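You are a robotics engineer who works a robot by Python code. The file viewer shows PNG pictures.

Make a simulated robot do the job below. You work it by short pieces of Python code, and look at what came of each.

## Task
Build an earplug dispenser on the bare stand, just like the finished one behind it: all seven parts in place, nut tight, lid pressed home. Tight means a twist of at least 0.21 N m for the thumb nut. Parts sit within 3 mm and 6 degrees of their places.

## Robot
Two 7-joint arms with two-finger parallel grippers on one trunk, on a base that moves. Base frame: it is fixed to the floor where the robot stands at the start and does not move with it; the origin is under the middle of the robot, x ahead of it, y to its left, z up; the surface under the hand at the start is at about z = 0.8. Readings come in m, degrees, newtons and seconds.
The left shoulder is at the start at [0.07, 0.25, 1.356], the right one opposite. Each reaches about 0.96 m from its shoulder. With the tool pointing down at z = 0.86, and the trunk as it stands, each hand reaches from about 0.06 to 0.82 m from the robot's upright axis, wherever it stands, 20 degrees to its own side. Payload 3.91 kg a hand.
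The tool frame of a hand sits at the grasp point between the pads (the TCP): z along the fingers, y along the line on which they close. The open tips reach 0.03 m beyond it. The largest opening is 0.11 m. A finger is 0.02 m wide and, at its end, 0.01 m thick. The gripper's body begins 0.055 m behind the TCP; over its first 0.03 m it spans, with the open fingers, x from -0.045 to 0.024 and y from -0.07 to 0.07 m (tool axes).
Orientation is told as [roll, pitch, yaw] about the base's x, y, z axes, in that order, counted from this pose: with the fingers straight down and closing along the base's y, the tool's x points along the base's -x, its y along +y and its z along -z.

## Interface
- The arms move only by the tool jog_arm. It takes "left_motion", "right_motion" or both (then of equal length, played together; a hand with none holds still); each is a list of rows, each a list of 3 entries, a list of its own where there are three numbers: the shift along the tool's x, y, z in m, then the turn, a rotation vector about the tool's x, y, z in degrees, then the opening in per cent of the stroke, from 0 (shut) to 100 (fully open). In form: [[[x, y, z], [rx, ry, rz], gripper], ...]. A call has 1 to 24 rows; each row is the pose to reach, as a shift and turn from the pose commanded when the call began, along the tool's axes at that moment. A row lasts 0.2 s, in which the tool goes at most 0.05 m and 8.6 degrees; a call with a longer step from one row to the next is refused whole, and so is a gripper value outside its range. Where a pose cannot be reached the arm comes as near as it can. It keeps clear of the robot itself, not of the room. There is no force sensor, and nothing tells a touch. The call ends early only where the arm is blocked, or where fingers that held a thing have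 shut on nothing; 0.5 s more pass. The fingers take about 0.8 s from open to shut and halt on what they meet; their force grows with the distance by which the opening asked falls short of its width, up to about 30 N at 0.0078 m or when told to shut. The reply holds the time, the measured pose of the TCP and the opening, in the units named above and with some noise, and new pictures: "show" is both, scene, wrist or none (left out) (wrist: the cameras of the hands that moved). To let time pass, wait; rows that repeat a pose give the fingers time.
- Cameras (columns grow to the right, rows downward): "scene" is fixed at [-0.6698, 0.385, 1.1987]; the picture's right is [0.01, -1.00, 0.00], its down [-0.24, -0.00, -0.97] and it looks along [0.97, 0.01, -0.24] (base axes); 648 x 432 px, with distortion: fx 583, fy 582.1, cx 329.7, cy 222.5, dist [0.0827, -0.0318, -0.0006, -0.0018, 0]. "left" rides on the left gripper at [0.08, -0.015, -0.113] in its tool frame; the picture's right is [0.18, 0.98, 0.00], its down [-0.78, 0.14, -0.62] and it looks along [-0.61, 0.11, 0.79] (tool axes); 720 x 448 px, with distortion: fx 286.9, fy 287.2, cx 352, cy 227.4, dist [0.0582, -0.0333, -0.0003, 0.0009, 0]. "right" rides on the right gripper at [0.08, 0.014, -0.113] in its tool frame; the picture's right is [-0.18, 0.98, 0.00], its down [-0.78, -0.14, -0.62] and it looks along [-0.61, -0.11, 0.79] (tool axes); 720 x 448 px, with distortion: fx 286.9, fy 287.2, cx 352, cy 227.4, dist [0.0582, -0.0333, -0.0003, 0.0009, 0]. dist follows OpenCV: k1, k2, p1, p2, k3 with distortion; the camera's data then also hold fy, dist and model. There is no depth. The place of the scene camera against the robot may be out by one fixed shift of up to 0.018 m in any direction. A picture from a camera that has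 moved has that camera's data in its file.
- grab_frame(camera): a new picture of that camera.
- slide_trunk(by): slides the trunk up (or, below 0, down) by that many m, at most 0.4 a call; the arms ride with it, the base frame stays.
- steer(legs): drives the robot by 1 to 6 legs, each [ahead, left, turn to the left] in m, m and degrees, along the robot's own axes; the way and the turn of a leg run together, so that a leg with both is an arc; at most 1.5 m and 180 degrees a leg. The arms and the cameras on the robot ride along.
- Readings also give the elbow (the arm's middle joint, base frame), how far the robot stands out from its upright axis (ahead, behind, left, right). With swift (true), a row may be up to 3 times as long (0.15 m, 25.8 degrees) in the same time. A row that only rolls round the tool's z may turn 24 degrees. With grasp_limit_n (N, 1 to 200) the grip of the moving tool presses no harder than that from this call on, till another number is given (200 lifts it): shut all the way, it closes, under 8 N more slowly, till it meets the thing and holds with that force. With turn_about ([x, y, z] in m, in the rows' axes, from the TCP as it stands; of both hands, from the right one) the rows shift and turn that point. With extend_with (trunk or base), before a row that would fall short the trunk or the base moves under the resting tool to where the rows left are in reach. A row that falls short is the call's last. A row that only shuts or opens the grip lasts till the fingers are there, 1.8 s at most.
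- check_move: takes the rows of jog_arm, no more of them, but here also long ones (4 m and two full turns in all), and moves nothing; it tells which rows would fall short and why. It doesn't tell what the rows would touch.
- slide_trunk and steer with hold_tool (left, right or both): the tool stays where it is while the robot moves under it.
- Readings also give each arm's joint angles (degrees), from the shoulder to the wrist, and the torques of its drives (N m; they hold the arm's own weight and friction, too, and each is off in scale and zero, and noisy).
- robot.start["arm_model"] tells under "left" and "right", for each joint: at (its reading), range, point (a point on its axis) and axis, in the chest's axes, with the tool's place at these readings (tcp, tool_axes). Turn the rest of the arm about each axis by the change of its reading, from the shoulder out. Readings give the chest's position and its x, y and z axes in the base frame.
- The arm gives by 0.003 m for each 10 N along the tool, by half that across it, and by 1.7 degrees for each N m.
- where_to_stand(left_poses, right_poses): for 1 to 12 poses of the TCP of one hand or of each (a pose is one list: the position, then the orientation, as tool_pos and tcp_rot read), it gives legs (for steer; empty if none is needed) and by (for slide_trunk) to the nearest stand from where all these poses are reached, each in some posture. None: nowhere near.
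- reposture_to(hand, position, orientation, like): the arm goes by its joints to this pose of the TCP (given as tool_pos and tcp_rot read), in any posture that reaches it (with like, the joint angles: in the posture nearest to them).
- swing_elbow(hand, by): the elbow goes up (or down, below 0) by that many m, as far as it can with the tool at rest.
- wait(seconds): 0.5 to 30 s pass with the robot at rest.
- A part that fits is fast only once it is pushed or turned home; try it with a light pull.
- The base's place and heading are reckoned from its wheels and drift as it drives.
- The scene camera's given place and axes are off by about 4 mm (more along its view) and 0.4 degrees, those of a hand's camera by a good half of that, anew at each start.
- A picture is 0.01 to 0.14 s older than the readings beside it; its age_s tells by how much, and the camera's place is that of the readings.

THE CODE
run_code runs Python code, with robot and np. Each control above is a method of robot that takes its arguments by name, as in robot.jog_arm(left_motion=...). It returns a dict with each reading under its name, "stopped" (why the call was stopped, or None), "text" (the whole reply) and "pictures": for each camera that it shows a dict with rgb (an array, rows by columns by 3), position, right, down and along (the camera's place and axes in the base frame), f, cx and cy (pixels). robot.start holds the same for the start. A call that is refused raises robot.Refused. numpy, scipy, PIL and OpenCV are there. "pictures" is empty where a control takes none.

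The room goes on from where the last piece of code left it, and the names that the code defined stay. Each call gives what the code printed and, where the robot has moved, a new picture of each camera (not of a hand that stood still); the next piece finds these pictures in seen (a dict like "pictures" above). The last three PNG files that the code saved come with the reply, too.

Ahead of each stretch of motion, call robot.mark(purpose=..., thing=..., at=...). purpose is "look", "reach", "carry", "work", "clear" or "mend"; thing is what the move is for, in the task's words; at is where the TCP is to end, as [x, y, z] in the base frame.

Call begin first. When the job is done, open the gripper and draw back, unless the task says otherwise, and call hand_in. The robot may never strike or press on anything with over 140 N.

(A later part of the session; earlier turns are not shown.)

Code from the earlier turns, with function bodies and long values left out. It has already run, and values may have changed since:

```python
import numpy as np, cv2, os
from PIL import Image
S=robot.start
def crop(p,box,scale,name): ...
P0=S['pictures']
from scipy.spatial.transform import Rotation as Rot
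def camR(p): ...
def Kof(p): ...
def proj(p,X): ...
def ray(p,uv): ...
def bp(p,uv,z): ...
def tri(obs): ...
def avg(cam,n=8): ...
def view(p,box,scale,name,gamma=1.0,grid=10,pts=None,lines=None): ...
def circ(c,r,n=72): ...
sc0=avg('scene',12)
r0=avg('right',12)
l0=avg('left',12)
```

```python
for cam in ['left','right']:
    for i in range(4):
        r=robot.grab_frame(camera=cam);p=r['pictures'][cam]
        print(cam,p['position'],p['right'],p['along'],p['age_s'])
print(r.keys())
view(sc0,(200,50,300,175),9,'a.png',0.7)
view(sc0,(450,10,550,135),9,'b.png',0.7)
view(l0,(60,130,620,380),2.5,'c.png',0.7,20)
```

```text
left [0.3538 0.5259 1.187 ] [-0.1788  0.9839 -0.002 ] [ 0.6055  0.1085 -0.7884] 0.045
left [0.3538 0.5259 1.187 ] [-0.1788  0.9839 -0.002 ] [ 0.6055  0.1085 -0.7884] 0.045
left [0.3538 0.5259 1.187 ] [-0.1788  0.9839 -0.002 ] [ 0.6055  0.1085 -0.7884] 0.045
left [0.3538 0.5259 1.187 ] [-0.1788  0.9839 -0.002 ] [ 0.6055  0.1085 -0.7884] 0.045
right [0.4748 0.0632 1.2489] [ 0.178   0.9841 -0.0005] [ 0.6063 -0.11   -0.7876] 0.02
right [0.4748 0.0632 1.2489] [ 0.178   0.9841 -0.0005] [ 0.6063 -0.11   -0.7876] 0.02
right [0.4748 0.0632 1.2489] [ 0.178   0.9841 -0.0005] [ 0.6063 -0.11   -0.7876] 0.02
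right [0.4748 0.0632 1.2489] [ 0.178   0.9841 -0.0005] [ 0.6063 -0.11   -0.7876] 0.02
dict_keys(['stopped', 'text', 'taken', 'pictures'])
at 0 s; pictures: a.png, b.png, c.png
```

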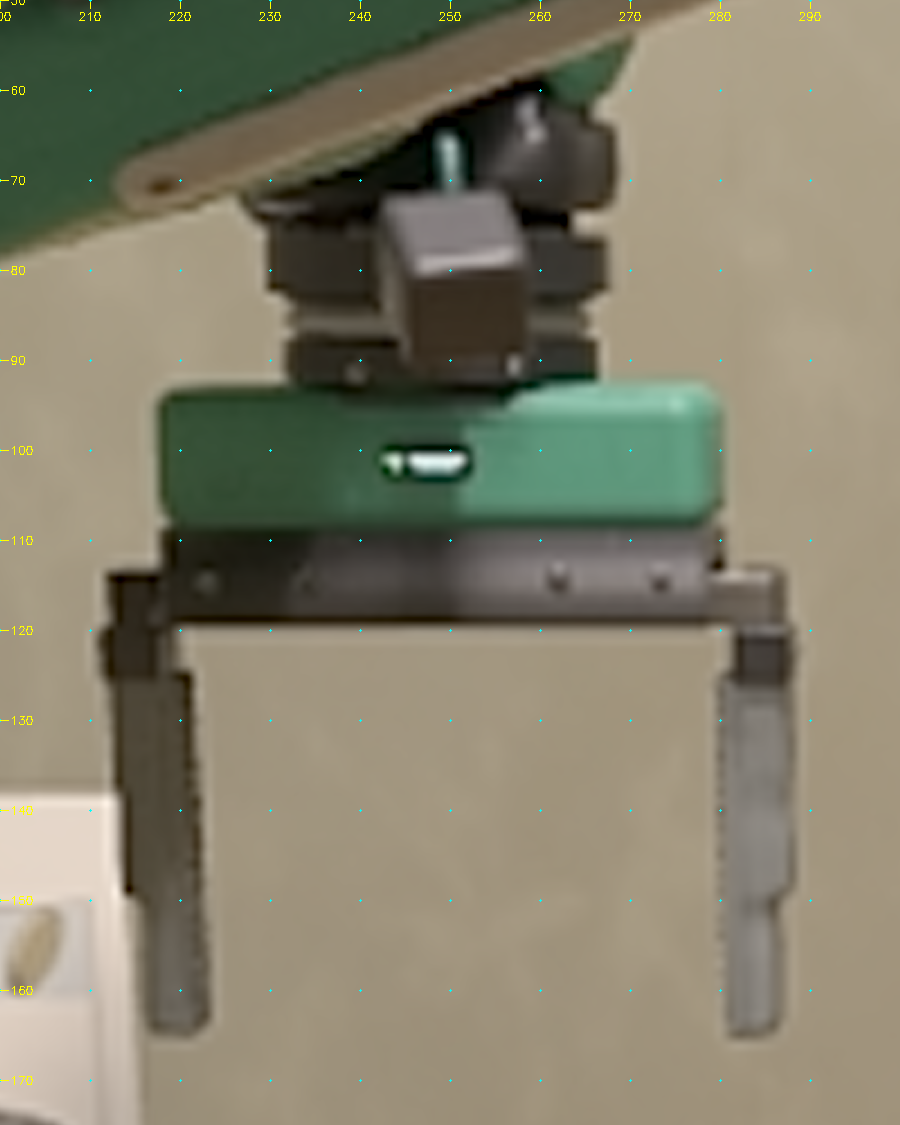

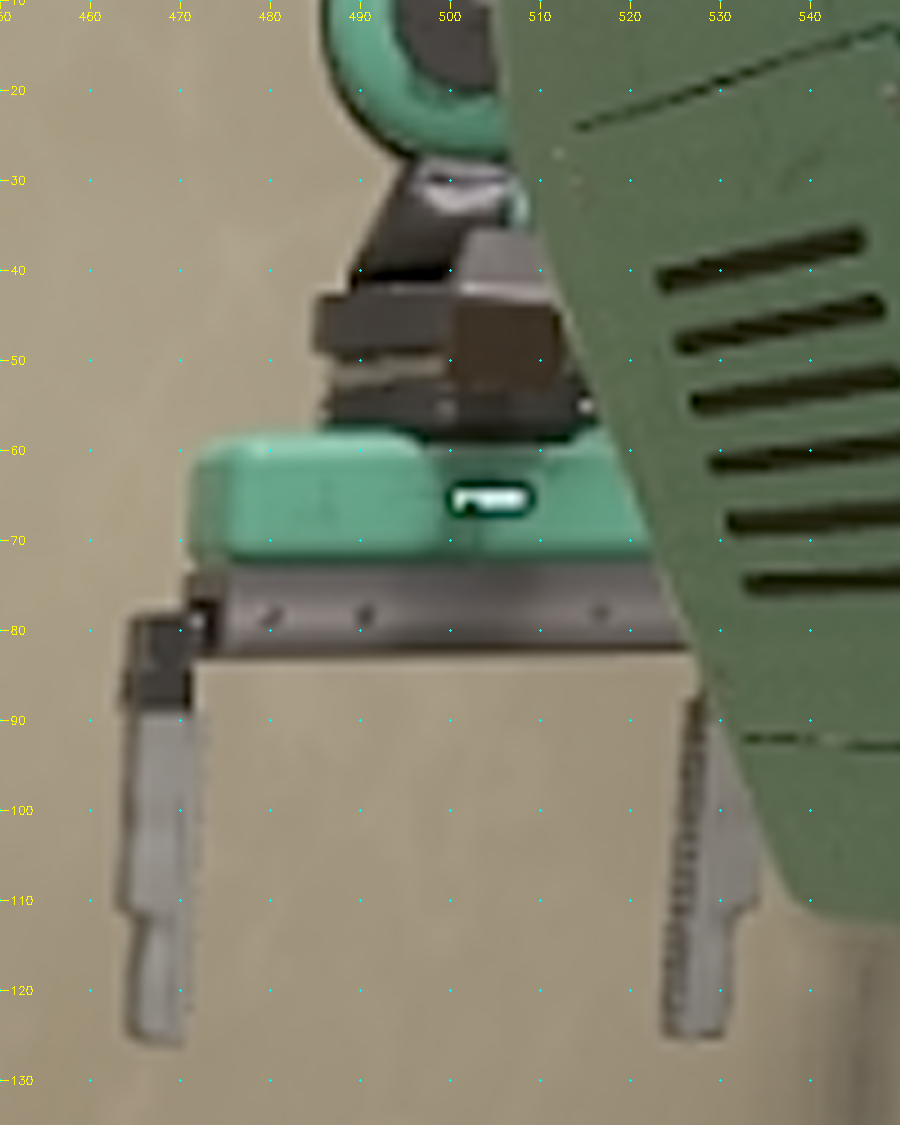

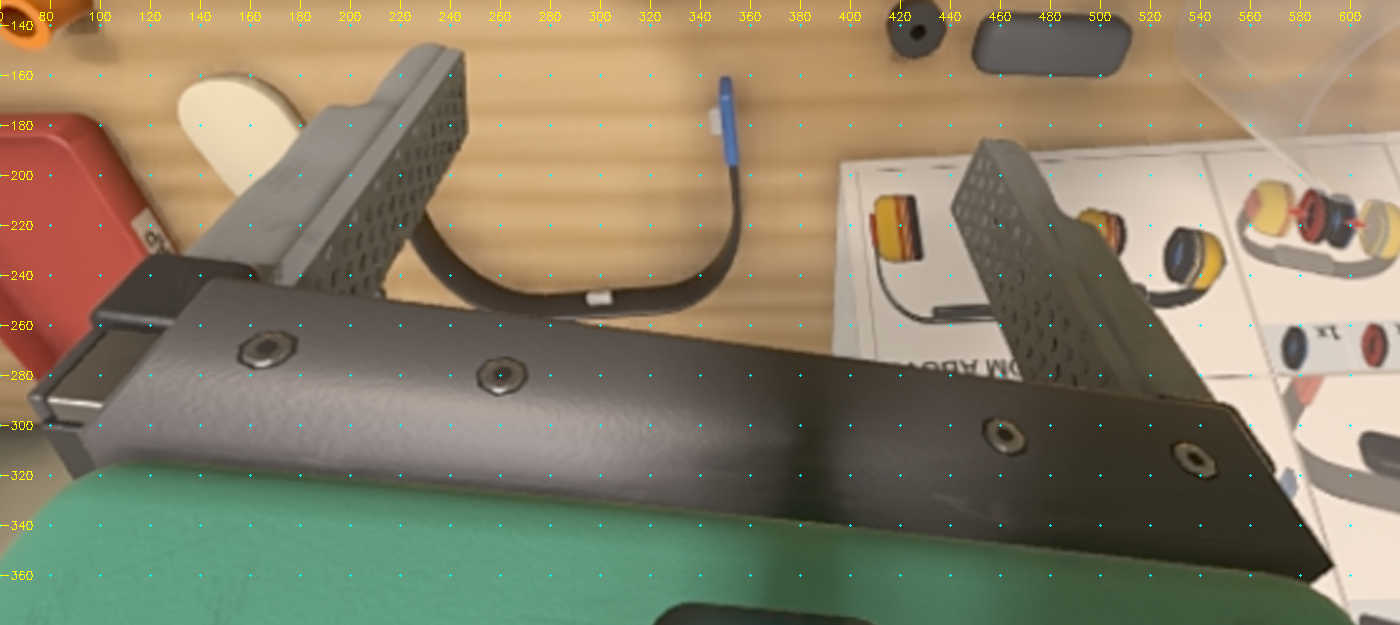

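```python
from scipy.ndimage import map_coordinates, gaussian_filter
R0=np.diag([-1.,1,-1])
def toolR(rpy): return Rot.from_euler('xyz',rpy,degrees=True).as_matrix()@R0
# nominal mounts
for h,p in (('left',l0),('right',r0)):
    Rt=toolR(S[h+'_tcp_rot']); print(h,Rt.T@(p['position']-np.array(S[h+'_tool_pos'])),'\n',camR(p)@Rt)
print(np.abs(l0['rgbf']-P0['left']['rgb']).mean())
PAR={};SIG={};PRI={}
def par(n,v,s):
    PAR[n]=float(v);PRI[n]=float(v);SIG[n]=s
for c,(st,sr) in dict(left=(.002,.25),right=(.002,.25),scene=(.012,.4)).items():
    for i in range(3): par(f'{c}_t{i}',0,st);par(f'{c}_r{i}',0,np.radians(sr))
IM={}
def addim(name,cam,p,noise=True):
    q=dict(p);q['cam']=cam;q['R']=camR(p);q['position']=np.array(p['position'],float);q['name']=name
    q['sm']=gaussian_filter(q.get('rgbf',q['rgb']).astype(float),(0.6,0.6,0))
    IM[name]=q
    if cam!='scene' and noise:
        for i in range(3): par(f'{name}_t{i}',0,.0002);par(f'{name}_r{i}',0,np.radians(.05))
    return q
def campose(name,P):
    q=IM[name];c=q['cam']
    t=np.array([P[f'{c}_t{i}'] for i in range(3)]);r=np.array([P[f'{c}_r{i}'] for i in range(3)])
    if f'{name}_t0' in PAR:
        t=t+[P[f'{name}_t{i}'] for i in range(3)];r=r+[P[f'{name}_r{i}'] for i in range(3)]
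    return q['position']+q['R'].T@t, cv2.Rodrigues(r)[0].T@q['R']
def cal(name):
    q=dict(IM[name]);pos,R=campose(name,PAR);q.update(position=pos,right=R[0],down=R[1],along=R[2]);return q
def fproj(q,pos,R,X):
    Xc=(np.atleast_2d(X)-pos)@R.T;x=Xc[:,0]/Xc[:,2];y=Xc[:,1]/Xc[:,2];k1,k2,p1,p2,k3=q['dist'];r2=x*x+y*y
    s=1+k1*r2+k2*r2*r2
    return np.c_[q['f']*(x*s+2*p1*x*y+p2*(r2+2*x*x))+q['cx'],q['fy']*(y*s+p1*(r2+2*y*y)+2*p2*x*y)+q['cy']]
OBS={}
def addpt(key,name,fn,uv,sig=.5):
    OBS[(name,key)]=dict(im=name,fn=lambda P,t,c:np.atleast_2d(fn(P)).repeat(2,0),t=np.zeros(2),e=np.array([uv,uv],float),n=np.eye(2),sig=sig)
def ores(o,P):
    pos,R=campose(o['im'],P)
    return np.sum((fproj(IM[o['im']],pos,R,o['fn'](P,o['t'],pos))-o['e'])*o['n'],1)/o['sig']
class Rec(dict):
    def __getitem__(s,k): s.used.add(k); return dict.__getitem__(s,k)
STD={}
def solve(it=8,fixed=(),verbose=False):
    obs=list(OBS.values());deps=[]
    for o in obs:
        P=Rec(PAR);P.used=set();ores(o,P);deps.append([k for k in P.used if k not in fixed and SIG[k]>0])
    names=sorted(set(sum(deps,[])));ix={k:i for i,k in enumerate(names)};sg=np.array([SIG[k] for k in names])
    for _ in range(it):
        H=np.diag(1/sg**2);g=np.array([PAR[k]-PRI[k] for k in names])/sg**2
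        for o,d in zip(obs,deps):
            r=ores(o,PAR);J=np.zeros((len(r),len(d)))
            for j,k in enumerate(d):
                v=PAR[k];PAR[k]=v+1e-6;J[:,j]=(ores(o,PAR)-r)/1e-6;PAR[k]=v
            w=1/(1+(r*o['sig']/o.get('rob',3.))**2)
            I=[ix[k] for k in d];H[np.ix_(I,I)]+=J.T@(J*w[:,None]);g[I]+=J.T@(w*r)
        dx=-np.linalg.solve(H,g)
        for k,v in zip(names,dx):PAR[k]+=v
        if np.abs(dx).max()<3e-6:break
    C=np.linalg.inv(H)
    for k in names: STD[k]=np.sqrt(C[ix[k],ix[k]])
    if verbose: report()
def report(pref=''):
    for k,o in OBS.items():
        if k[0].startswith(pref):
            r=ores(o,PAR)*o['sig'];print(k,len(r),'mean %.2f rms %.2f'%(r.mean(),np.sqrt((r**2).mean())))
def show(*pre):
    print('; '.join('%s=%.2f(%.2f)'%(k,PAR[k]*1000,STD.get(k,SIG[k])*1000) for k in PAR if k.startswith(pre)))
addim('s0','scene',sc0);addim('l0','left',l0);addim('r0','right',r0)
def freept(key,obs,sig=.5):
    X,_=tri([(cal(n),uv) for n,uv in obs])
    for i in range(3):par(f'p_{key}{i}',X[i],.1)
    for n,uv in obs: addpt('p_'+key,n,lambda P,key=key:np.array([P[f'p_{key}{i}'] for i in range(3)]),uv,sig)
freept('spout',[('l0',(66.7,138.4)),('r0',(482.8,47.1)),('s0',(413.9,250.7))])
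freept('baffle',[('s0',(551.4,256.8)),('r0',(255.7,106.8))])
freept('stud',[('s0',(502.5,210.5)),('r0',(331,7))])
freept('nut',[('s0',(205.5,268.9)),('l0',(427,142.6))])
freept('wheel',[('s0',(152.7,282.7)),('l0',(550.7,8))])
freept('lid',[('s0',(383,274.8)),('l0',(101.5,11.5))])
freept('deckc',[('s0',(463,231)),('r0',(405.7,49.2))],.8)
freept('basec',[('s0',(455,265.3)),('r0',(407,41))],.8)
def toolpt(st,h,v): return np.array(st[h+'_tool_pos'])+toolR(st[h+'_tcp_rot'])@np.array(v)
addpt('f1','s0',lambda P:toolpt(S,'left',[0,.0605,.03]),(220,165),.6)
addpt('f2','s0',lambda P:toolpt(S,'left',[0,-.0605,.03]),(283.6,165.2),.6)
addpt('f3','s0',lambda P:toolpt(S,'right',[0,.0605,.03]),(467.6,126.2),.6)
addpt('f4','s0',lambda P:toolpt(S,'right',[0,-.0605,.03]),(527.2,125.6),.6)
solve(20,verbose=True);show('left','right','scene');show('p_')
for h,n in (('left','l0'),('right','r0')):
    print(h,proj(IM[n],[toolpt(S,h,[x,y,.03]) for y in(-.055,.055) for x in (.01,-.01)]))
```

```text
left [ 0.0796 -0.0166 -0.1152] 
 [[ 0.1805  0.9836  0.0019]
 [-0.7753  0.1435 -0.6151]
 [-0.6053  0.1095  0.7884]]
right [ 0.0797  0.0137 -0.113 ] 
 [[-0.178   0.984  -0.0012]
 [-0.7751 -0.141  -0.6159]
 [-0.6063 -0.1087  0.7878]]
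6.199771274250441
('l0', 'p_spout') 2 mean 0.02 rms 0.02
('r0', 'p_spout') 2 mean 0.03 rms 0.04
('s0', 'p_spout') 2 mean 0.09 rms 0.12
('s0', 'p_baffle') 2 mean -0.08 rms 0.15
('r0', 'p_baffle') 2 mean -0.06 rms 0.10
('s0', 'p_stud') 2 mean 0.22 rms 0.30
('r0', 'p_stud') 2 mean 0.09 rms 0.13
('s0', 'p_nut') 2 mean 0.11 rms 0.12
('l0', 'p_nut') 2 mean 0.07 rms 0.08
('s0', 'p_wheel') 2 mean -0.09 rms 0.10
('l0', 'p_wheel') 2 mean -0.05 rms 0.05
('s0', 'p_lid') 2 mean 0.02 rms 0.09
('l0', 'p_lid') 2 mean 0.02 rms 0.04
('s0', 'p_deckc') 2 mean -0.13 rms 0.15
('r0', 'p_deckc') 2 mean -0.06 rms 0.08
('s0', 'p_basec') 2 mean -0.14 rms 0.17
('r0', 'p_basec') 2 mean -0.08 rms 0.10
('s0', 'f1') 2 mean -0.06 rms 0.07
('s0', 'f2') 2 mean -0.06 rms 0.15
('s0', 'f3') 2 mean -0.04 rms 0.05
('s0', 'f4') 2 mean -0.02 rms 0.13
left_t0=1.49(1.53); left_r0=-0.78(3.89); left_t1=-0.33(1.52); left_r1=3.84(3.31); left_t2=1.13(1.42); left_r2=0.61(3.61); right_t0=1.31(1.40); right_r0=0.36(3.99); right_t1=0.01(1.72); right_r1=-0.02(3.51); right_t2=-0.39(1.70); right_r2=0.93(4.06); scene_t0=6.13(5.46); scene_r0=0.47(5.20); scene_t1=-4.47(5.97); scene_r1=0.99(4.50); scene_t2=-6.02(3.20); scene_r2=0.10(2.28)
p_spout0=549.06(2.25); p_spout1=210.85(1.19); p_spout2=837.67(1.49); p_baffle0=567.70(2.68); p_baffle1=-91.23(1.88); p_baffle2=819.69(1.97); p_stud0=477.65(1.93); p_stud1=46.34(1.21); p_stud2=944.26(1.42); p_nut0=480.40(2.65); p_nut1=651.80(1.47); p_nut2=817.08(2.18); p_wheel0=328.26(2.22); p_wheel1=712.51(1.55); p_wheel2=841.91(1.74); p_lid0=407.87(1.95); p_lid1=288.80(1.19); p_lid2=830.76(1.49); p_deckc0=526.48(2.20); p_deckc1=112.87(1.34); p_deckc2=888.64(2.07); p_basec0=529.05(2.42); p_basec1=125.30(1.46); p_basec2=811.43(2.27)
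left [[257.059  149.6379]
 [257.9123 182.7856]
 [454.4373 183.1656]
 [441.2511 211.6851]]
right [[253.522  183.9603]
 [266.4517 212.7034]
 [453.9543 150.4023]
 [452.4446 183.9365]]
at 0 s; pictures: none, as the robot has not moved
```

```python
fr=[robot.grab_frame(camera='left')['pictures']['left']['rgb'].astype(float) for i in range(3)]
print([np.abs(f-P0['left']['rgb']).mean() for f in fr],np.abs(fr[0]-fr[1]).mean(),[f.mean() for f in fr],P0['left']['rgb'].mean())
d=np.clip(128+4*(l0['rgbf']-P0['left']['rgb']),0,255).astype(np.uint8);Image.fromarray(d).save('a.png')
r=robot.check_move(left_motion=[[[0,0.3,0.17],[0,0,0],100]]);print(r)
print([m for m in dir(robot) if not m.startswith('_')])
```

```text
[np.float64(1.598252521494709), np.float64(12.181637524801587), np.float64(9.566105530753969)] 10.738184110449735 [np.float64(105.53854786706349), np.float64(94.8005291005291), np.float64(97.41646825396825)] 106.98206535218254
{'stopped': None, 'text': 'every row is in reach', 'every row is in reach': '', 'pictures': {}}
['Refused', 'start']
at 0 s; pictures: scene, a.png
```

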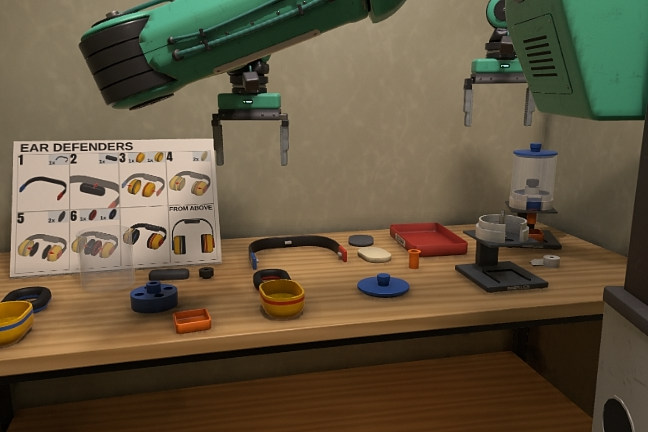

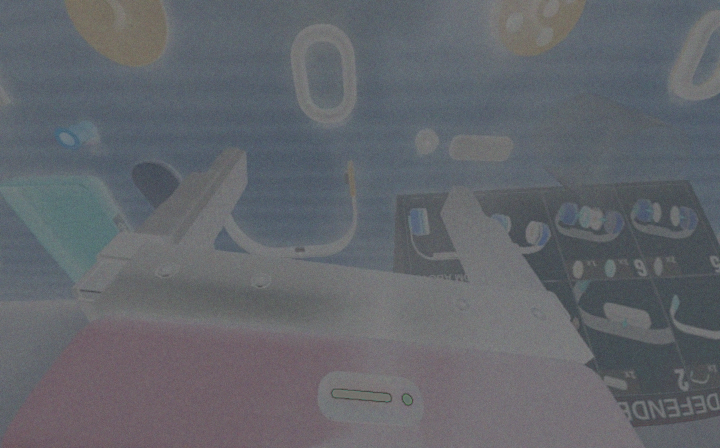

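```python
s=cal('s0');r=cal('r0')
C=np.array([.4777,.0463])
pts={}
for n,uv,z in [('bBL',(455,265.3),.8114),('bFL',(488,287.5),.8114),('bFR',(547.7,282),.8114),('bBR',(509.5,260.7),.8114),('dBL',(463,231),.8886),('dFL',(489.5,245.8),.8886),('dFR',(543,241.7),.8886),
   ('railLF',(499,282.5),.8114),('railLB',(482,271.5),.8114),('railRF',(530,280.2),.8114),('railRB',(510.5,269.8),.8114),('railBL',(486,272),.8114),('holeR',(513.5,239.9),.8886),('holeC',(507.5,239.5),.8886),('gapL',(504.5,242.3),.8886),('gapR',(521,241),.8886)]:
    pts[n]=bp(s,uv,z)[0]
pts['dBR']=bp(r,(318.5,94.3),.8886)[0];pts['dBL2']=bp(r,(405.7,49.2),.8886)[0]
d=pts['dBL2']-pts['dBR'];sa=np.arctan2(-d[0],d[1]);print(np.degrees(sa))
d=pts['bBL']-pts['bFL'];print(np.degrees(np.arctan2(d[1],d[0])))
Rs=np.array([[np.cos(sa),np.sin(sa)],[-np.sin(sa),np.cos(sa)]])
for n,X in pts.items():print(n,X,Rs@(X[:2]-C)*1000)
L=[circ([*C,.8886],.045),circ([*C,.927],.045),circ([*C,.927],.048),circ([*C,.912],.052),circ([*C,.8886],.052)]
view(s,(445,200,575,300),10,'a.png',0.7,lines=L)
view(r,(260,0,420,100),8,'b.png',0.7,lines=L)
```

```text
14.211900264567637
14.990453616329168
bBL [0.5288 0.1248 0.8114] [68.8151 63.5999]
bFL [0.393  0.0885 0.8114] [-71.7829  61.6893]
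bFR [ 0.4272 -0.0359  0.8114] [-69.1336 -67.2414]
bBR [ 0.5639 -0.0008  0.8114] [ 71.9834 -66.8028]
dBL [0.5262 0.1125 0.8886] [63.2873 52.2329]
dFL [0.4147 0.0851 0.8886] [-51.5608  53.0331]
dFR [ 0.4456 -0.0265  0.8886] [-48.9602 -62.7177]
railLF [0.4218 0.0599 0.8114] [-50.8343  26.9231]
railLB [0.4885 0.077  0.8114] [17.9784 27.129 ]
railRF [ 0.4369 -0.0048  0.8114] [-52.137  -39.4814]
railRB [0.5009 0.015  0.8114] [ 14.8414 -36.0211]
railBL [0.4854 0.0695 0.8114] [13.1888 20.6316]
holeR [0.4578 0.027  0.8886] [-23.9916 -13.8216]
holeC [0.4606 0.038  0.8886] [-18.5992  -3.8398]
gapL [0.44   0.0496 0.8886] [-35.7776  12.4735]
gapR [0.45   0.0147 0.8886] [-34.6366 -23.8384]
dBR [0.5524 0.0109 0.8886] [ 63.6999 -52.6721]
dBL2 [0.5265 0.113  0.8886] [63.6999 52.6579]
at 0 s; pictures: a.png, b.png
```

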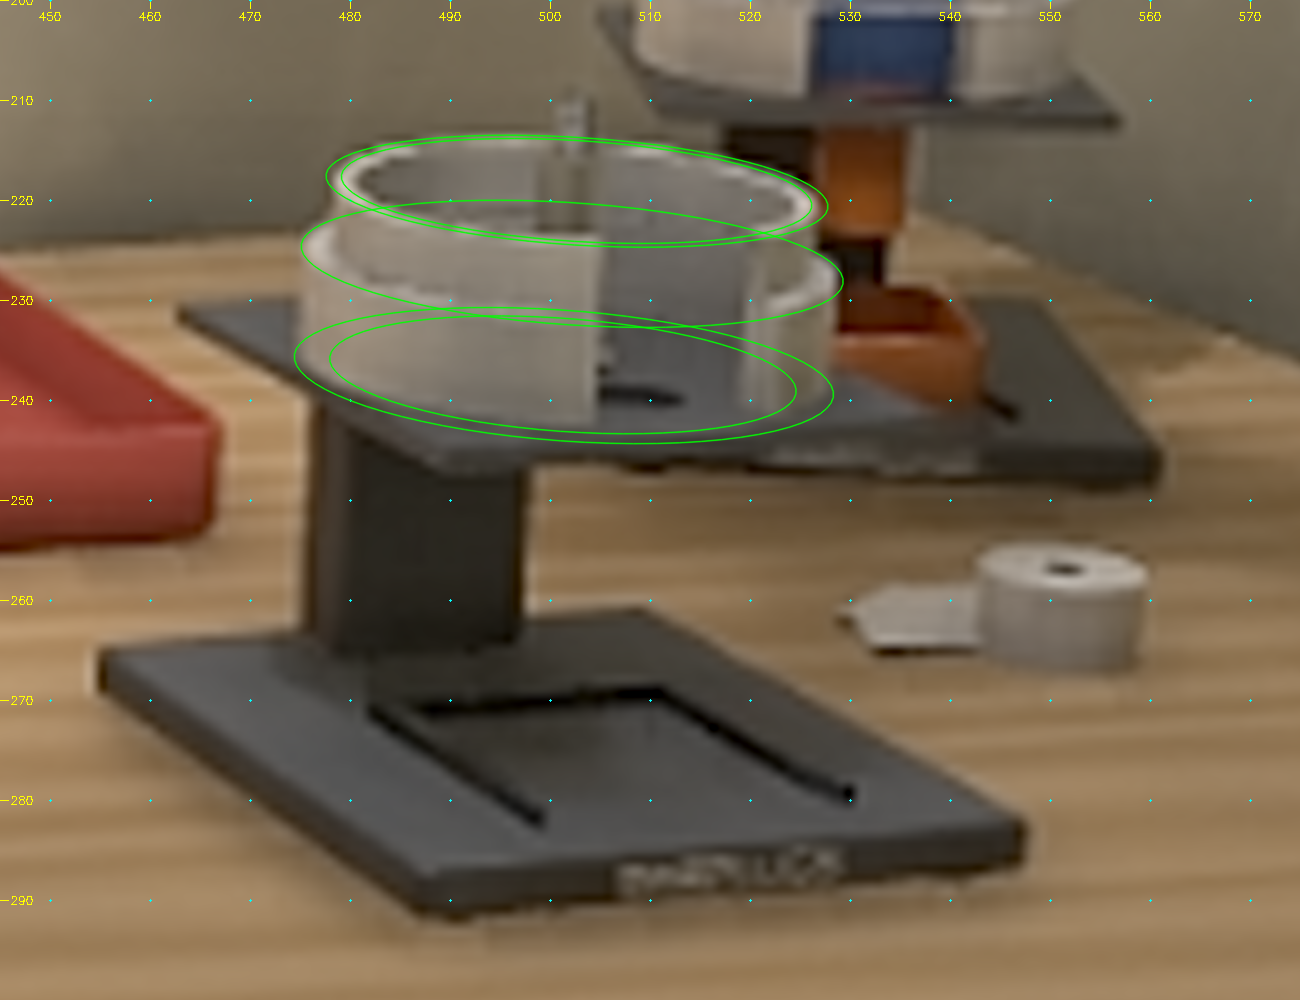

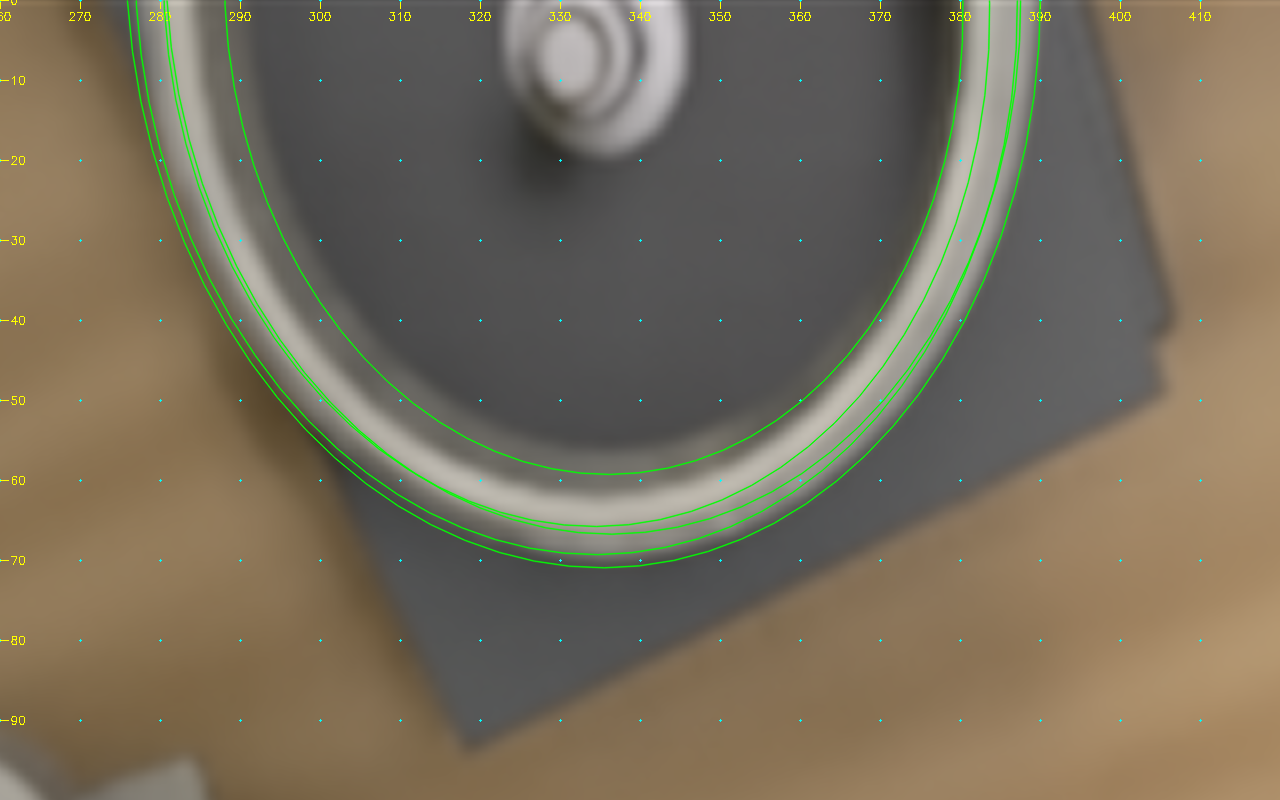

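```python
s=cal('s0')
for n,uv in dict(bFL=(488,291.8),bFR=(547.5,286),bBL=(455,269),spoutbot=(413.5,267)).items(): print(n,bp(s,uv,0.8),bp(s,uv,0.802))
B=bp(s,[(176,333.6),(210.8,328.2)],0.8);print(B)
for z in (.814,.816,.818):
    T=bp(s,[(175.3,324.7),(210.7,319.2),(205.7,307.8),(172.2,312.7)],z);print(z,T,np.linalg.norm(T-np.roll(T,1,0),axis=1),T.mean(0))
def rect(c,ang,a0,a1,w,z):
    ca,sa=np.cos(ang),np.sin(ang);q=np.array([[a0,-w],[a1,-w],[a1,w],[a0,w],[a0,-w]])
    return np.c_[c[0]+q[:,0]*ca-q[:,1]*sa,c[1]+q[:,0]*sa+q[:,1]*ca,np.full(5,z)]
view(s,(165,300,220,340),20,'a.png',0.7,5)
CMD={h:[np.array(S[h+'_tool_pos'],float),toolR([0,0,0])] for h in('left','right')}
GR={'left':100.,'right':100.}
def ori(yaw,tilt=0): return toolR([0,-tilt,yaw])
def rowsfor(h,poses,base=None):
    p0,Rc=base or CMD[h]
    return [[(Rc.T@(np.array(p)-p0)).tolist(),Rot.from_matrix(Rc.T@R).as_rotvec(degrees=True).tolist(),float(g)] for p,R,g in poses]
def chk(h,poses):
    print(robot.check_move(**{h+'_motion':rowsfor(h,[(p,R,100) for p,R in poses])})['text'])
print(ori(0,50))
chk('left',[([.2,.61,.93],ori(21,45)),([.2,.61,.83],ori(21,50)),([.2,.61,.92],ori(21,50)),([.3,.3,.92],ori(18,50)),([.35,.015,.88],ori(15,50)),([.43,.035,.84],ori(15,50))])
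```

```text
bFL [[0.4   0.086 0.8  ]] [[0.3946 0.0875 0.802 ]]
bFR [[ 0.4356 -0.0393  0.8   ]] [[ 0.4301 -0.0373  0.802 ]]
bBL [[0.5379 0.1225 0.8   ]] [[0.5319 0.1238 0.802 ]]
spoutbot [[0.55   0.2107 0.8   ]] [[0.5439 0.2115 0.802 ]]
[[0.203  0.6391 0.8   ]
 [0.2237 0.5875 0.8   ]]
0.814 [[0.2063 0.6403 0.814 ]
 [0.2283 0.588  0.814 ]
 [0.2775 0.6071 0.814 ]
 [0.2558 0.659  0.814 ]] [0.0529 0.0567 0.0528 0.0562] [0.242  0.6236 0.814 ]
0.816 [[0.2018 0.639  0.816 ]
 [0.2237 0.5869 0.816 ]
 [0.2726 0.606  0.816 ]
 [0.2511 0.6576 0.816 ]] [0.0527 0.0564 0.0525 0.0559] [0.2373 0.6224 0.816 ]
0.818 [[0.1973 0.6376 0.818 ]
 [0.219  0.5859 0.818 ]
 [0.2677 0.6048 0.818 ]
 [0.2463 0.6561 0.818 ]] [0.0524 0.0562 0.0523 0.0556] [0.2326 0.6211 0.818 ]
[[-0.6428  0.      0.766 ]
 [ 0.      1.      0.    ]
 [-0.766   0.     -0.6428]]
left hand would fall short: row 4 (row 4: the arm would meet the robot's body; short by 0.033 m and 0.0 degrees; another posture of the arm reaches the last pose; with extend_with the robot looks for a place from which the rows are in reach)
at 0 s; pictures: scene, a.png
```

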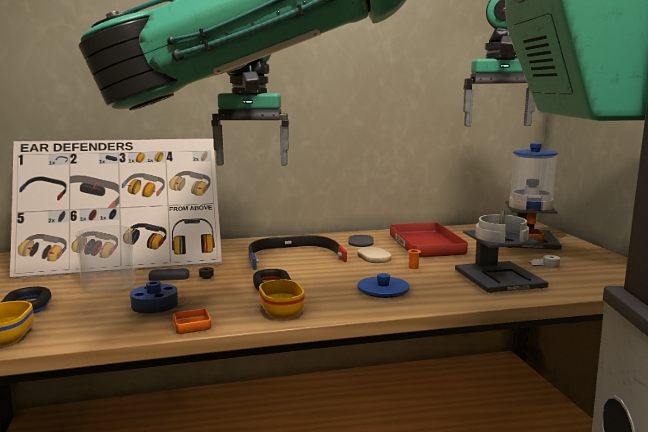

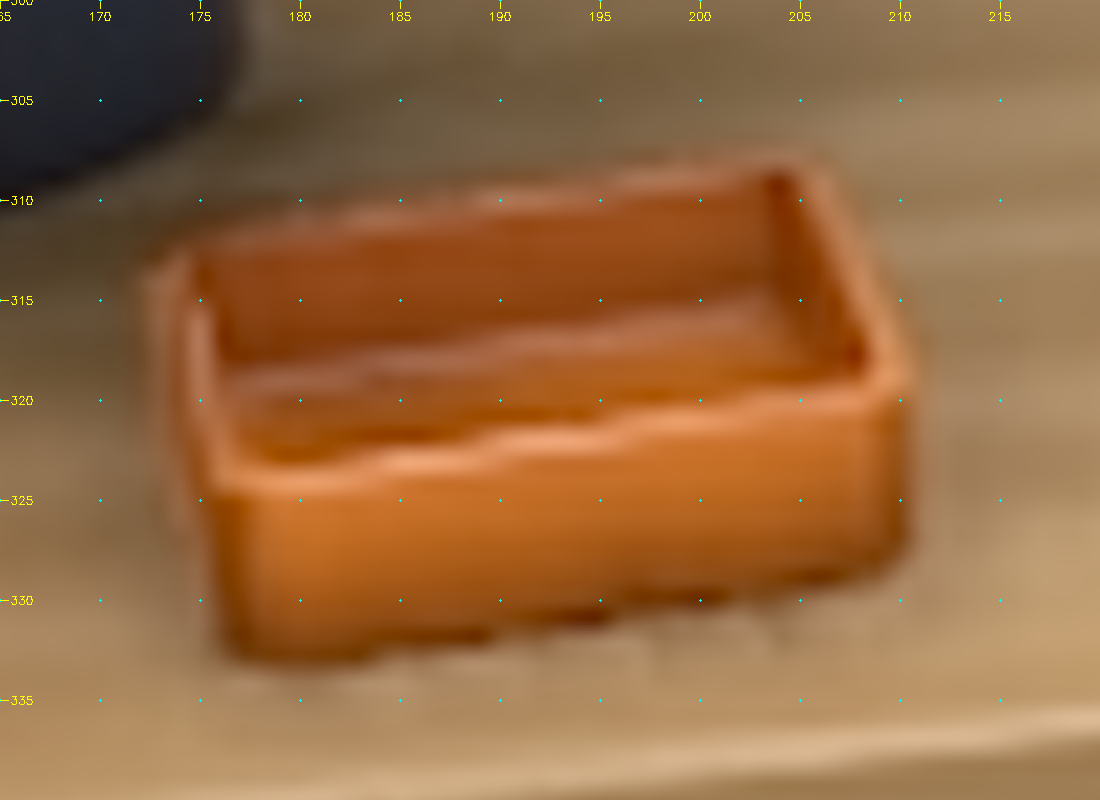

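```python
pre=[([.2,.61,.93],ori(21,45)),([.2,.61,.83],ori(21,50)),([.22,.6,.92],ori(21,50))]
for mid in ([.34,.3,.93],[.3,.3,.99],[.36,.3,.97],[.4,.3,.93]):
    print(mid);chk('left',pre+[(mid,ori(18,50)),([.34,.1,.9],ori(15,50)),([.35,.015,.86],ori(15,50)),([.43,.035,.84],ori(15,50))])
for t in (35,40,45):
    pre=[([.2,.61,.93],ori(21,t)),([.2,.61,.83],ori(21,t)),([.22,.6,.92],ori(21,t))]
    print(t);chk('left',pre+[([.34,.3,.93],ori(18,t)),([.34,.1,.9],ori(15,t)),([.35,.015,.86],ori(15,t)),([.43,.035,.84],ori(15,t))])
```

```text
[0.34, 0.3, 0.93]
left hand would fall short: row 4 (row 4: the arm would meet the robot's body; short by 0.024 m and 0.0 degrees; another posture of the arm reaches the last pose; with extend_with the robot looks for a place from which the rows are in reach)
[0.3, 0.3, 0.99]
left hand would fall short: row 4, 5, 6, 7 (row 4: the arm would meet the robot's body; short by 0.103 m and 1.0 degrees; another posture of the arm reaches the last pose; with extend_with the robot looks for a place from which the rows are in reach)
[0.36, 0.3, 0.97]
every row is in reach
[0.4, 0.3, 0.93]
every row is in reach
35
every row is in reach
40
every row is in reach
45
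every row is in reach
at 0 s; pictures: scene
```

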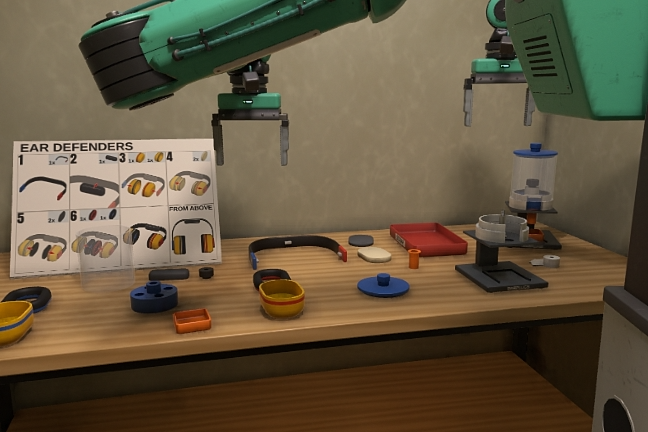

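```python
from scipy.interpolate import PchipInterpolator, CubicSpline
from scipy.spatial.transform import Slerp
def plan(h,wps,v=.042,w=7.5,n=None,start=None,blend=.04,ramp=2.0):
    """wps: list of (pos,R,grip); polyline with rounded corners, eased at the ends"""
    st=start or (CMD[h][0],CMD[h][1],GR[h])
    W=[st]+[(np.array(p,float),R,g) for p,R,g in wps]
    Pp=np.array([x[0] for x in W]);Rr=Rot.from_matrix([x[1] for x in W]);G=np.array([x[2] for x in W],float)
    seg=np.array([max(np.linalg.norm(Pp[i+1]-Pp[i])/v,np.degrees((Rr[i].inv()*Rr[i+1]).magnitude())/w,1e-3) for i in range(len(W)-1)])
    T=np.r_[0,np.cumsum(seg)];sl=Slerp(T,Rr)
    lin=lambda s:np.array([np.interp(s,T,Pp[:,k]) for k in range(3)])
    def pos(s):
        for i in range(1,len(W)-1):
            b=min(blend/v,seg[i-1]/2,seg[i]/2)
            if b>0 and abs(s-T[i])<b:
                u=(s-T[i]+b)/(2*b);return (1-u)**2*lin(T[i]-b)+2*u*(1-u)*Pp[i]+u*u*lin(T[i]+b)
        return lin(s)
    N=n or max(2,int(np.ceil(T[-1]+ramp)))
    k=np.arange(N)+.5;vel=np.minimum(1,np.minimum(k,N-k)/ramp);ss=np.minimum(np.cumsum(vel)/vel.sum()*T[-1],T[-1])
    return [(pos(s),sl(s).as_matrix(),np.interp(s,T,G)) for s in ss]
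LOG=[]
def rpyof(R): return Rot.from_matrix(R@R0.T).as_euler('xyz',degrees=True)
def run(left=None,right=None,check=True,**kw):
    global last
    d={h:list(x) for h,x in (('left',left),('right',right)) if x is not None}
    N=max(len(x) for x in d.values())
    for h in d: d[h]+=[d[h][-1]]*(N-len(d[h]))
    assert N<=24,N
    args={h+'_motion':rowsfor(h,x) for h,x in d.items()}
    if check:
        t=robot.check_move(**args)['text']
        if 'every row' not in t: raise RuntimeError(t)
    last=robot.jog_arm(**args,**kw)
    for h,x in d.items():
        CMD[h]=[np.array(x[-1][0]),x[-1][1]];GR[h]=float(x[-1][2])
    LOG.append((last,{h:(CMD[h][0].copy(),CMD[h][1].copy()) for h in CMD}))
    print('rows',N,'t',last['t'],'stopped',last['stopped'])
    for h in d: status(h)
    return last
def status(h):
    print(h,'pos',last[h+'_tool_pos'],'err mm',np.round((np.array(last[h+'_tool_pos'])-CMD[h][0])*1000,1),'rot',last[h+'_tcp_rot'],'cmd',np.round(rpyof(CMD[h][1]),2),'gap',last[h+'_finger_gap'],'\n   q',last[h+'_joint angles'],'tq',last[h+'_joint torques'])
def snap(name,cam,n=6):
    p=avg(cam,n);q=addim(name,cam,p)
    q['st']=last
    if cam!='scene':
        Rt=toolR(last[cam+'_tcp_rot']);q['cmd']=(CMD[cam][0].copy(),CMD[cam][1].copy())
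        print(name,'mount by reading',Rt.T@(p['position']-np.array(last[cam+'_tool_pos']))*1000,'by cmd',CMD[cam][1].T@(p['position']-CMD[cam][0])*1000)
    return q
Rg=ori(21.5,50)
tgt=np.array([.158,.591,.895])
robot.mark(purpose='reach',thing='orange catch tray',at=[.207,.610,.832])
run(left=plan('left',[(tgt,Rg,75)]))
print(last['text'])
snap('l1','left');snap('s1','scene')
view(IM['l1'],(180,0,600,280),3,'a.png',0.8,20)
```

```text
rows 10 t 3.2 stopped None
left pos [0.1555, 0.5903, 0.8959] err mm [-2.5 -0.7  0.9] rot [-0.1, -49.9, 21.7] cmd [  0.  -50.   21.5] gap 0.083 
   q [-52.7, 2.5, 49.2, 115.9, 67.6, -34.6, -37.7] tq [-12.05, 5.81, 5.79, 8.17, 0.35, 0.51, -0.16]
t: 3.2
left_tool_pos: [0.1555, 0.5903, 0.8959]
left_tcp_rot: [-0.1, -49.9, 21.7]
left_finger_gap: 0.083
left_joint angles: [-52.7, 2.5, 49.2, 115.9, 67.6, -34.6, -37.7]
left_joint torques: [-12.05, 5.81, 5.79, 8.17, 0.35, 0.51, -0.16]
left_elbow: [-0.2398, 0.2834, 1.1049]
right_tool_pos: [0.5545, 0.0495, 1.136]
right_tcp_rot: [-0.1, 0.0, 0.0]
right_finger_gap: 0.1101
right_joint angles: [62.3, 4.9, -59.3, 91.1, 59.7, -115.3, 71.5]
right_joint torques: [16.06, -1.8, 11.09, 2.94, -0.11, 0.03, 0.17]
right_elbow: [0.4288, -0.2682, 1.1787]
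left joints allow a turn about the tool's z of: [160.0, -120.0]
trunk travel left (down, up): [-0.791, 0.149]
robot x, y, heading: [-0.0005, 0.0012, 0.4]
stands out: [0.605, 0.324, 0.648, 0.338]
chest position: [0.0023, 0.0012, 1.3541]
chest axes: [[1.0, 0.0, -0.0016], [0.0, 1.0, -0.0011], [0.0016, 0.0011, 1.0]]
l1 mount by reading [  80.1875  -16.8622 -114.6027] by cmd [  80.92    -16.8834 -117.2834]
at 3 s; pictures: scene, left, a.png
```

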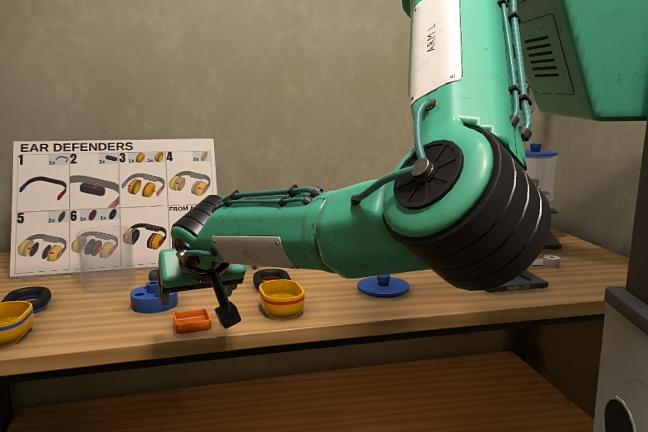

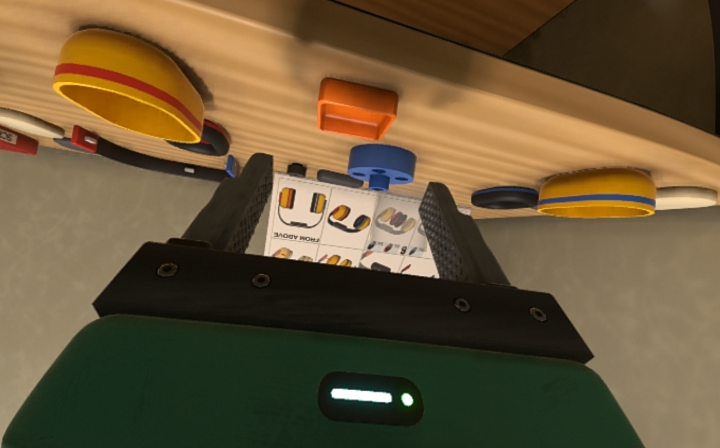

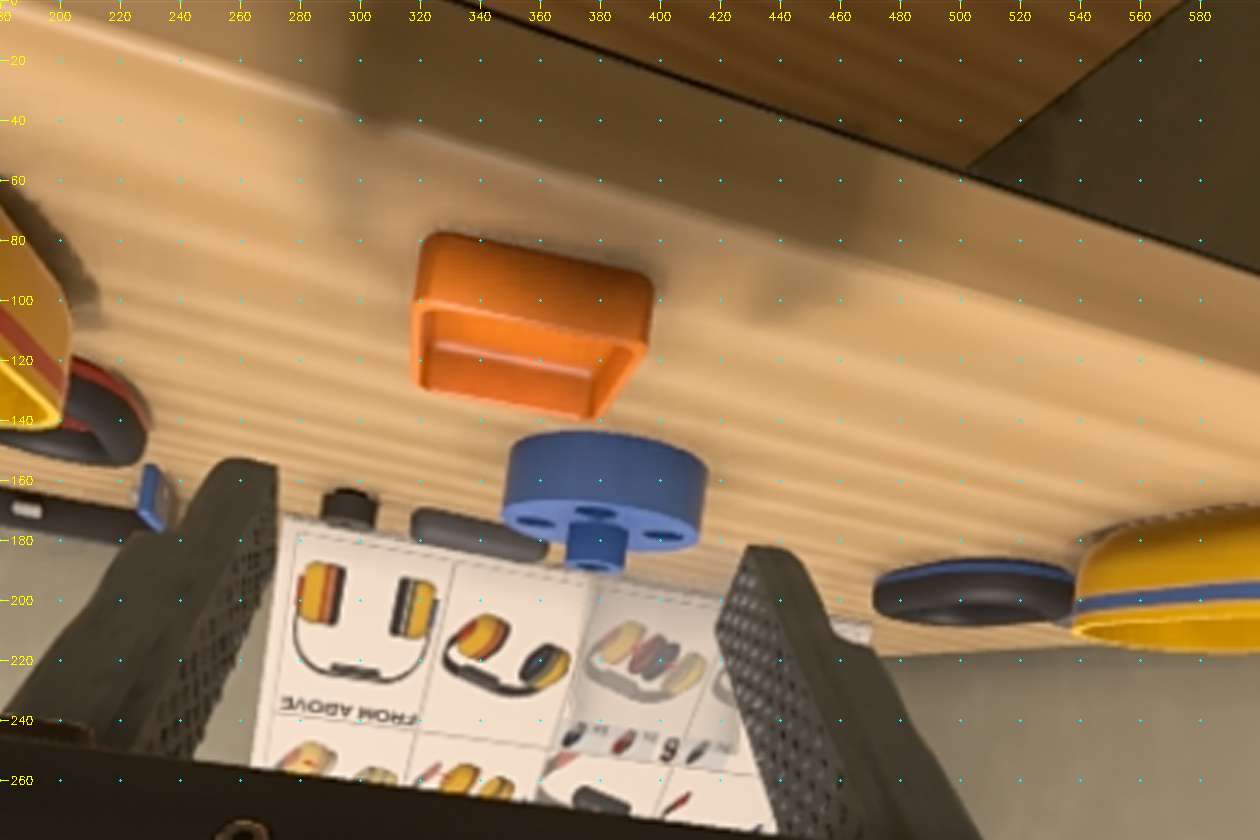

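```python
def edge(name,key,fn,t,w=2.5,sig=.6,mask=None,ming=3,pol=0,ch=None,rob=.7):
    q=IM[name];pos,R=campose(name,PAR);t=np.array(t,float)
    u=fproj(q,pos,R,fn(PAR,t,pos));u2=fproj(q,pos,R,fn(PAR,t+1e-4,pos));d=u2-u;d/=np.linalg.norm(d,axis=1,keepdims=True)+1e-12
    n=np.c_[d[:,1],-d[:,0]];s=np.arange(-w-.5,w+.51,.25)
    X=u[:,None,:]+s[None,:,None]*n[:,None,:]
    pr=np.stack([map_coordinates(q['sm'][:,:,c],[X[...,1],X[...,0]],order=3,mode='nearest') for c in range(3)],-1)
    g=(pr[:,2:]-pr[:,:-2])*2;ss=s[1:-1]
    if ch is not None: m=g@np.array(ch,float); m=np.abs(m) if pol==0 else m*pol
    else:
        m=np.linalg.norm(g,axis=2)
        if pol: m=m*np.sign(g.sum(2))*pol
    H,W=q['sm'].shape[:2];T=[];E=[];N=[]
    for i in range(len(t)):
        if not(2<u[i,0]<W-3 and 2<u[i,1]<H-3):continue
        if mask is not None and not mask(u[i]):continue
        mi=m[i];pk=[j for j in range(1,len(mi)-1) if mi[j]>=mi[j-1] and mi[j]>mi[j+1] and mi[j]>ming]
        if not pk:continue
        j=max(pk,key=lambda j:mi[j]*np.exp(-.5*(ss[j]/w)**2))
        o=.5*(mi[j-1]-mi[j+1])/(mi[j-1]-2*mi[j]+mi[j+1])
        T.append(t[i]);E.append(u[i]+(ss[j]+o*.25)*n[i]);N.append(n[i])
    if len(T): OBS[(name,key)]=dict(im=name,fn=fn,t=np.array(T),e=np.array(E),n=np.array(N),sig=sig,rob=rob)
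    else: OBS.pop((name,key),None)
def vobs(name,box,scale,fname,gamma=.8,lines=None,pts=None,grid=20):
    q=cal(name);view(q,box,scale,fname,gamma,grid,lines=lines,pts=pts)
    im=np.array(Image.open(fname));pos,R=campose(name,PAR)
    for k,o in OBS.items():
        if k[0]==name:
            u=fproj(q,pos,R,o['fn'](PAR,o['t'],pos))
            for a,b in zip(u,o['e']):
                cv2.circle(im,tuple(np.round((b-box[:2])*scale).astype(int).tolist()),2,(255,0,255),-1)
                cv2.circle(im,tuple(np.round((a-box[:2])*scale).astype(int).tolist()),1,(0,255,0),-1)
    Image.fromarray(im).save(fname)
_cc={}
def ev(P,e):
    if isinstance(e,str):
        if e not in _cc:_cc[e]=compile(e,'e','eval')
        return eval(_cc[e],{},P)
    return e
# frames: function P->(origin,R)
def FR(o):
    def f(P):
        a=P[o+'_a'] if o+'_a' in PAR else 0.;c,s=np.cos(a),np.sin(a);R=np.array([[c,-s,0],[s,c,0],[0,0,1]])
        if o+'_rx' in PAR: R=cv2.Rodrigues(np.array([P[o+'_rx'],P[o+'_ry'],0.]))[0]@R
        return np.array([P[o+'_x'],P[o+'_y'],P[o+'_z'] if o+'_z' in PAR else P['zt']]),R
    return f
def LINE(F,A,B):
    def fn(P,t,c):
        o,R=F(P);a=np.array([ev(P,e) for e in A]);b=np.array([ev(P,e) for e in B]);return o+(a+t[:,None]*(b-a))@R.T
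    return fn
def CIRC(F,r,z,cx=0.,cy=0.):
    def fn(P,t,c):
        o,R=F(P);rr=ev(P,r);a=np.radians(t);return o+np.c_[ev(P,cx)+rr*np.cos(a),ev(P,cy)+rr*np.sin(a),np.full(len(t),ev(P,z))]@R.T
    return fn
def SIL(F,r,z0,z1,side,cx=0.,cy=0.):
    def fn(P,t,c):
        o,R=F(P);rr=ev(P,r);x,y=ev(P,cx),ev(P,cy);cl=R.T@(c-o)-[x,y,0];a=np.arctan2(cl[1],cl[0])+side*np.arccos(min(.999,rr/np.hypot(cl[0],cl[1])))
        za,zb=ev(P,z0),ev(P,z1);return o+np.c_[np.full(len(t),x+rr*np.cos(a)),np.full(len(t),y+rr*np.sin(a)),za+t*(zb-za)]@R.T
    return fn
def arc(name,F,r,which='near',n=20,m=8,cx=0.,cy=0.):
    o,R=F(PAR);cl=R.T@(campose(name,PAR)[0]-o)-[ev(PAR,cx),ev(PAR,cy),0];a=np.degrees(np.arctan2(cl[1],cl[0]));h=np.degrees(np.arccos(min(.999,ev(PAR,r)/np.hypot(cl[0],cl[1]))))
    if which=='near':return np.linspace(a-h+m,a+h-m,n)
    if which=='far':return np.linspace(a+h+m,a+360-h-m,n)
    return np.linspace(0,360,n,endpoint=False)
ls=np.linspace
# tool frame in each hand camera
MNT={}
for h,n,t in (('left','l0',[.08,-.015,-.113]),('right','r0',[.08,.014,-.113])):
    MNT[h]=(np.array(t),IM[n]['R']@toolR(S[h+'_tcp_rot']))
    for i in range(3):par(f'm{h}_t{i}',0,.004);par(f'm{h}_r{i}',0,np.radians(.3))
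def TOOL(name):
    h=IM[name]['cam']
    def f(P):
        pos,R=campose(name,P)
        t=np.array([P[f'm{h}_t{i}'] for i in range(3)]);r=np.array([P[f'{h}_r{i}'] for i in range(3)])
        Rm=cv2.Rodrigues(r)[0].T@MNT[h][1];tm=MNT[h][0]+MNT[h][1].T@t
        Rt=R.T@Rm;return pos-Rt@tm,Rt
    return f
for h in('left','right'): SIG[h+'_t2']=.005;SIG[h+'_t0']=SIG[h+'_t1']=.003
par('fw',.01,.0004);par('fz',.03,.0003)
view(IM['l0'],(190,135,270,235),10,'a.png',0.7);view(IM['l0'],(425,175,505,275),10,'b.png',0.7);view(IM['l1'],(305,65,425,200),8,'c.png',0.8)
```

```text
at 3 s; pictures: a.png, b.png, c.png
```

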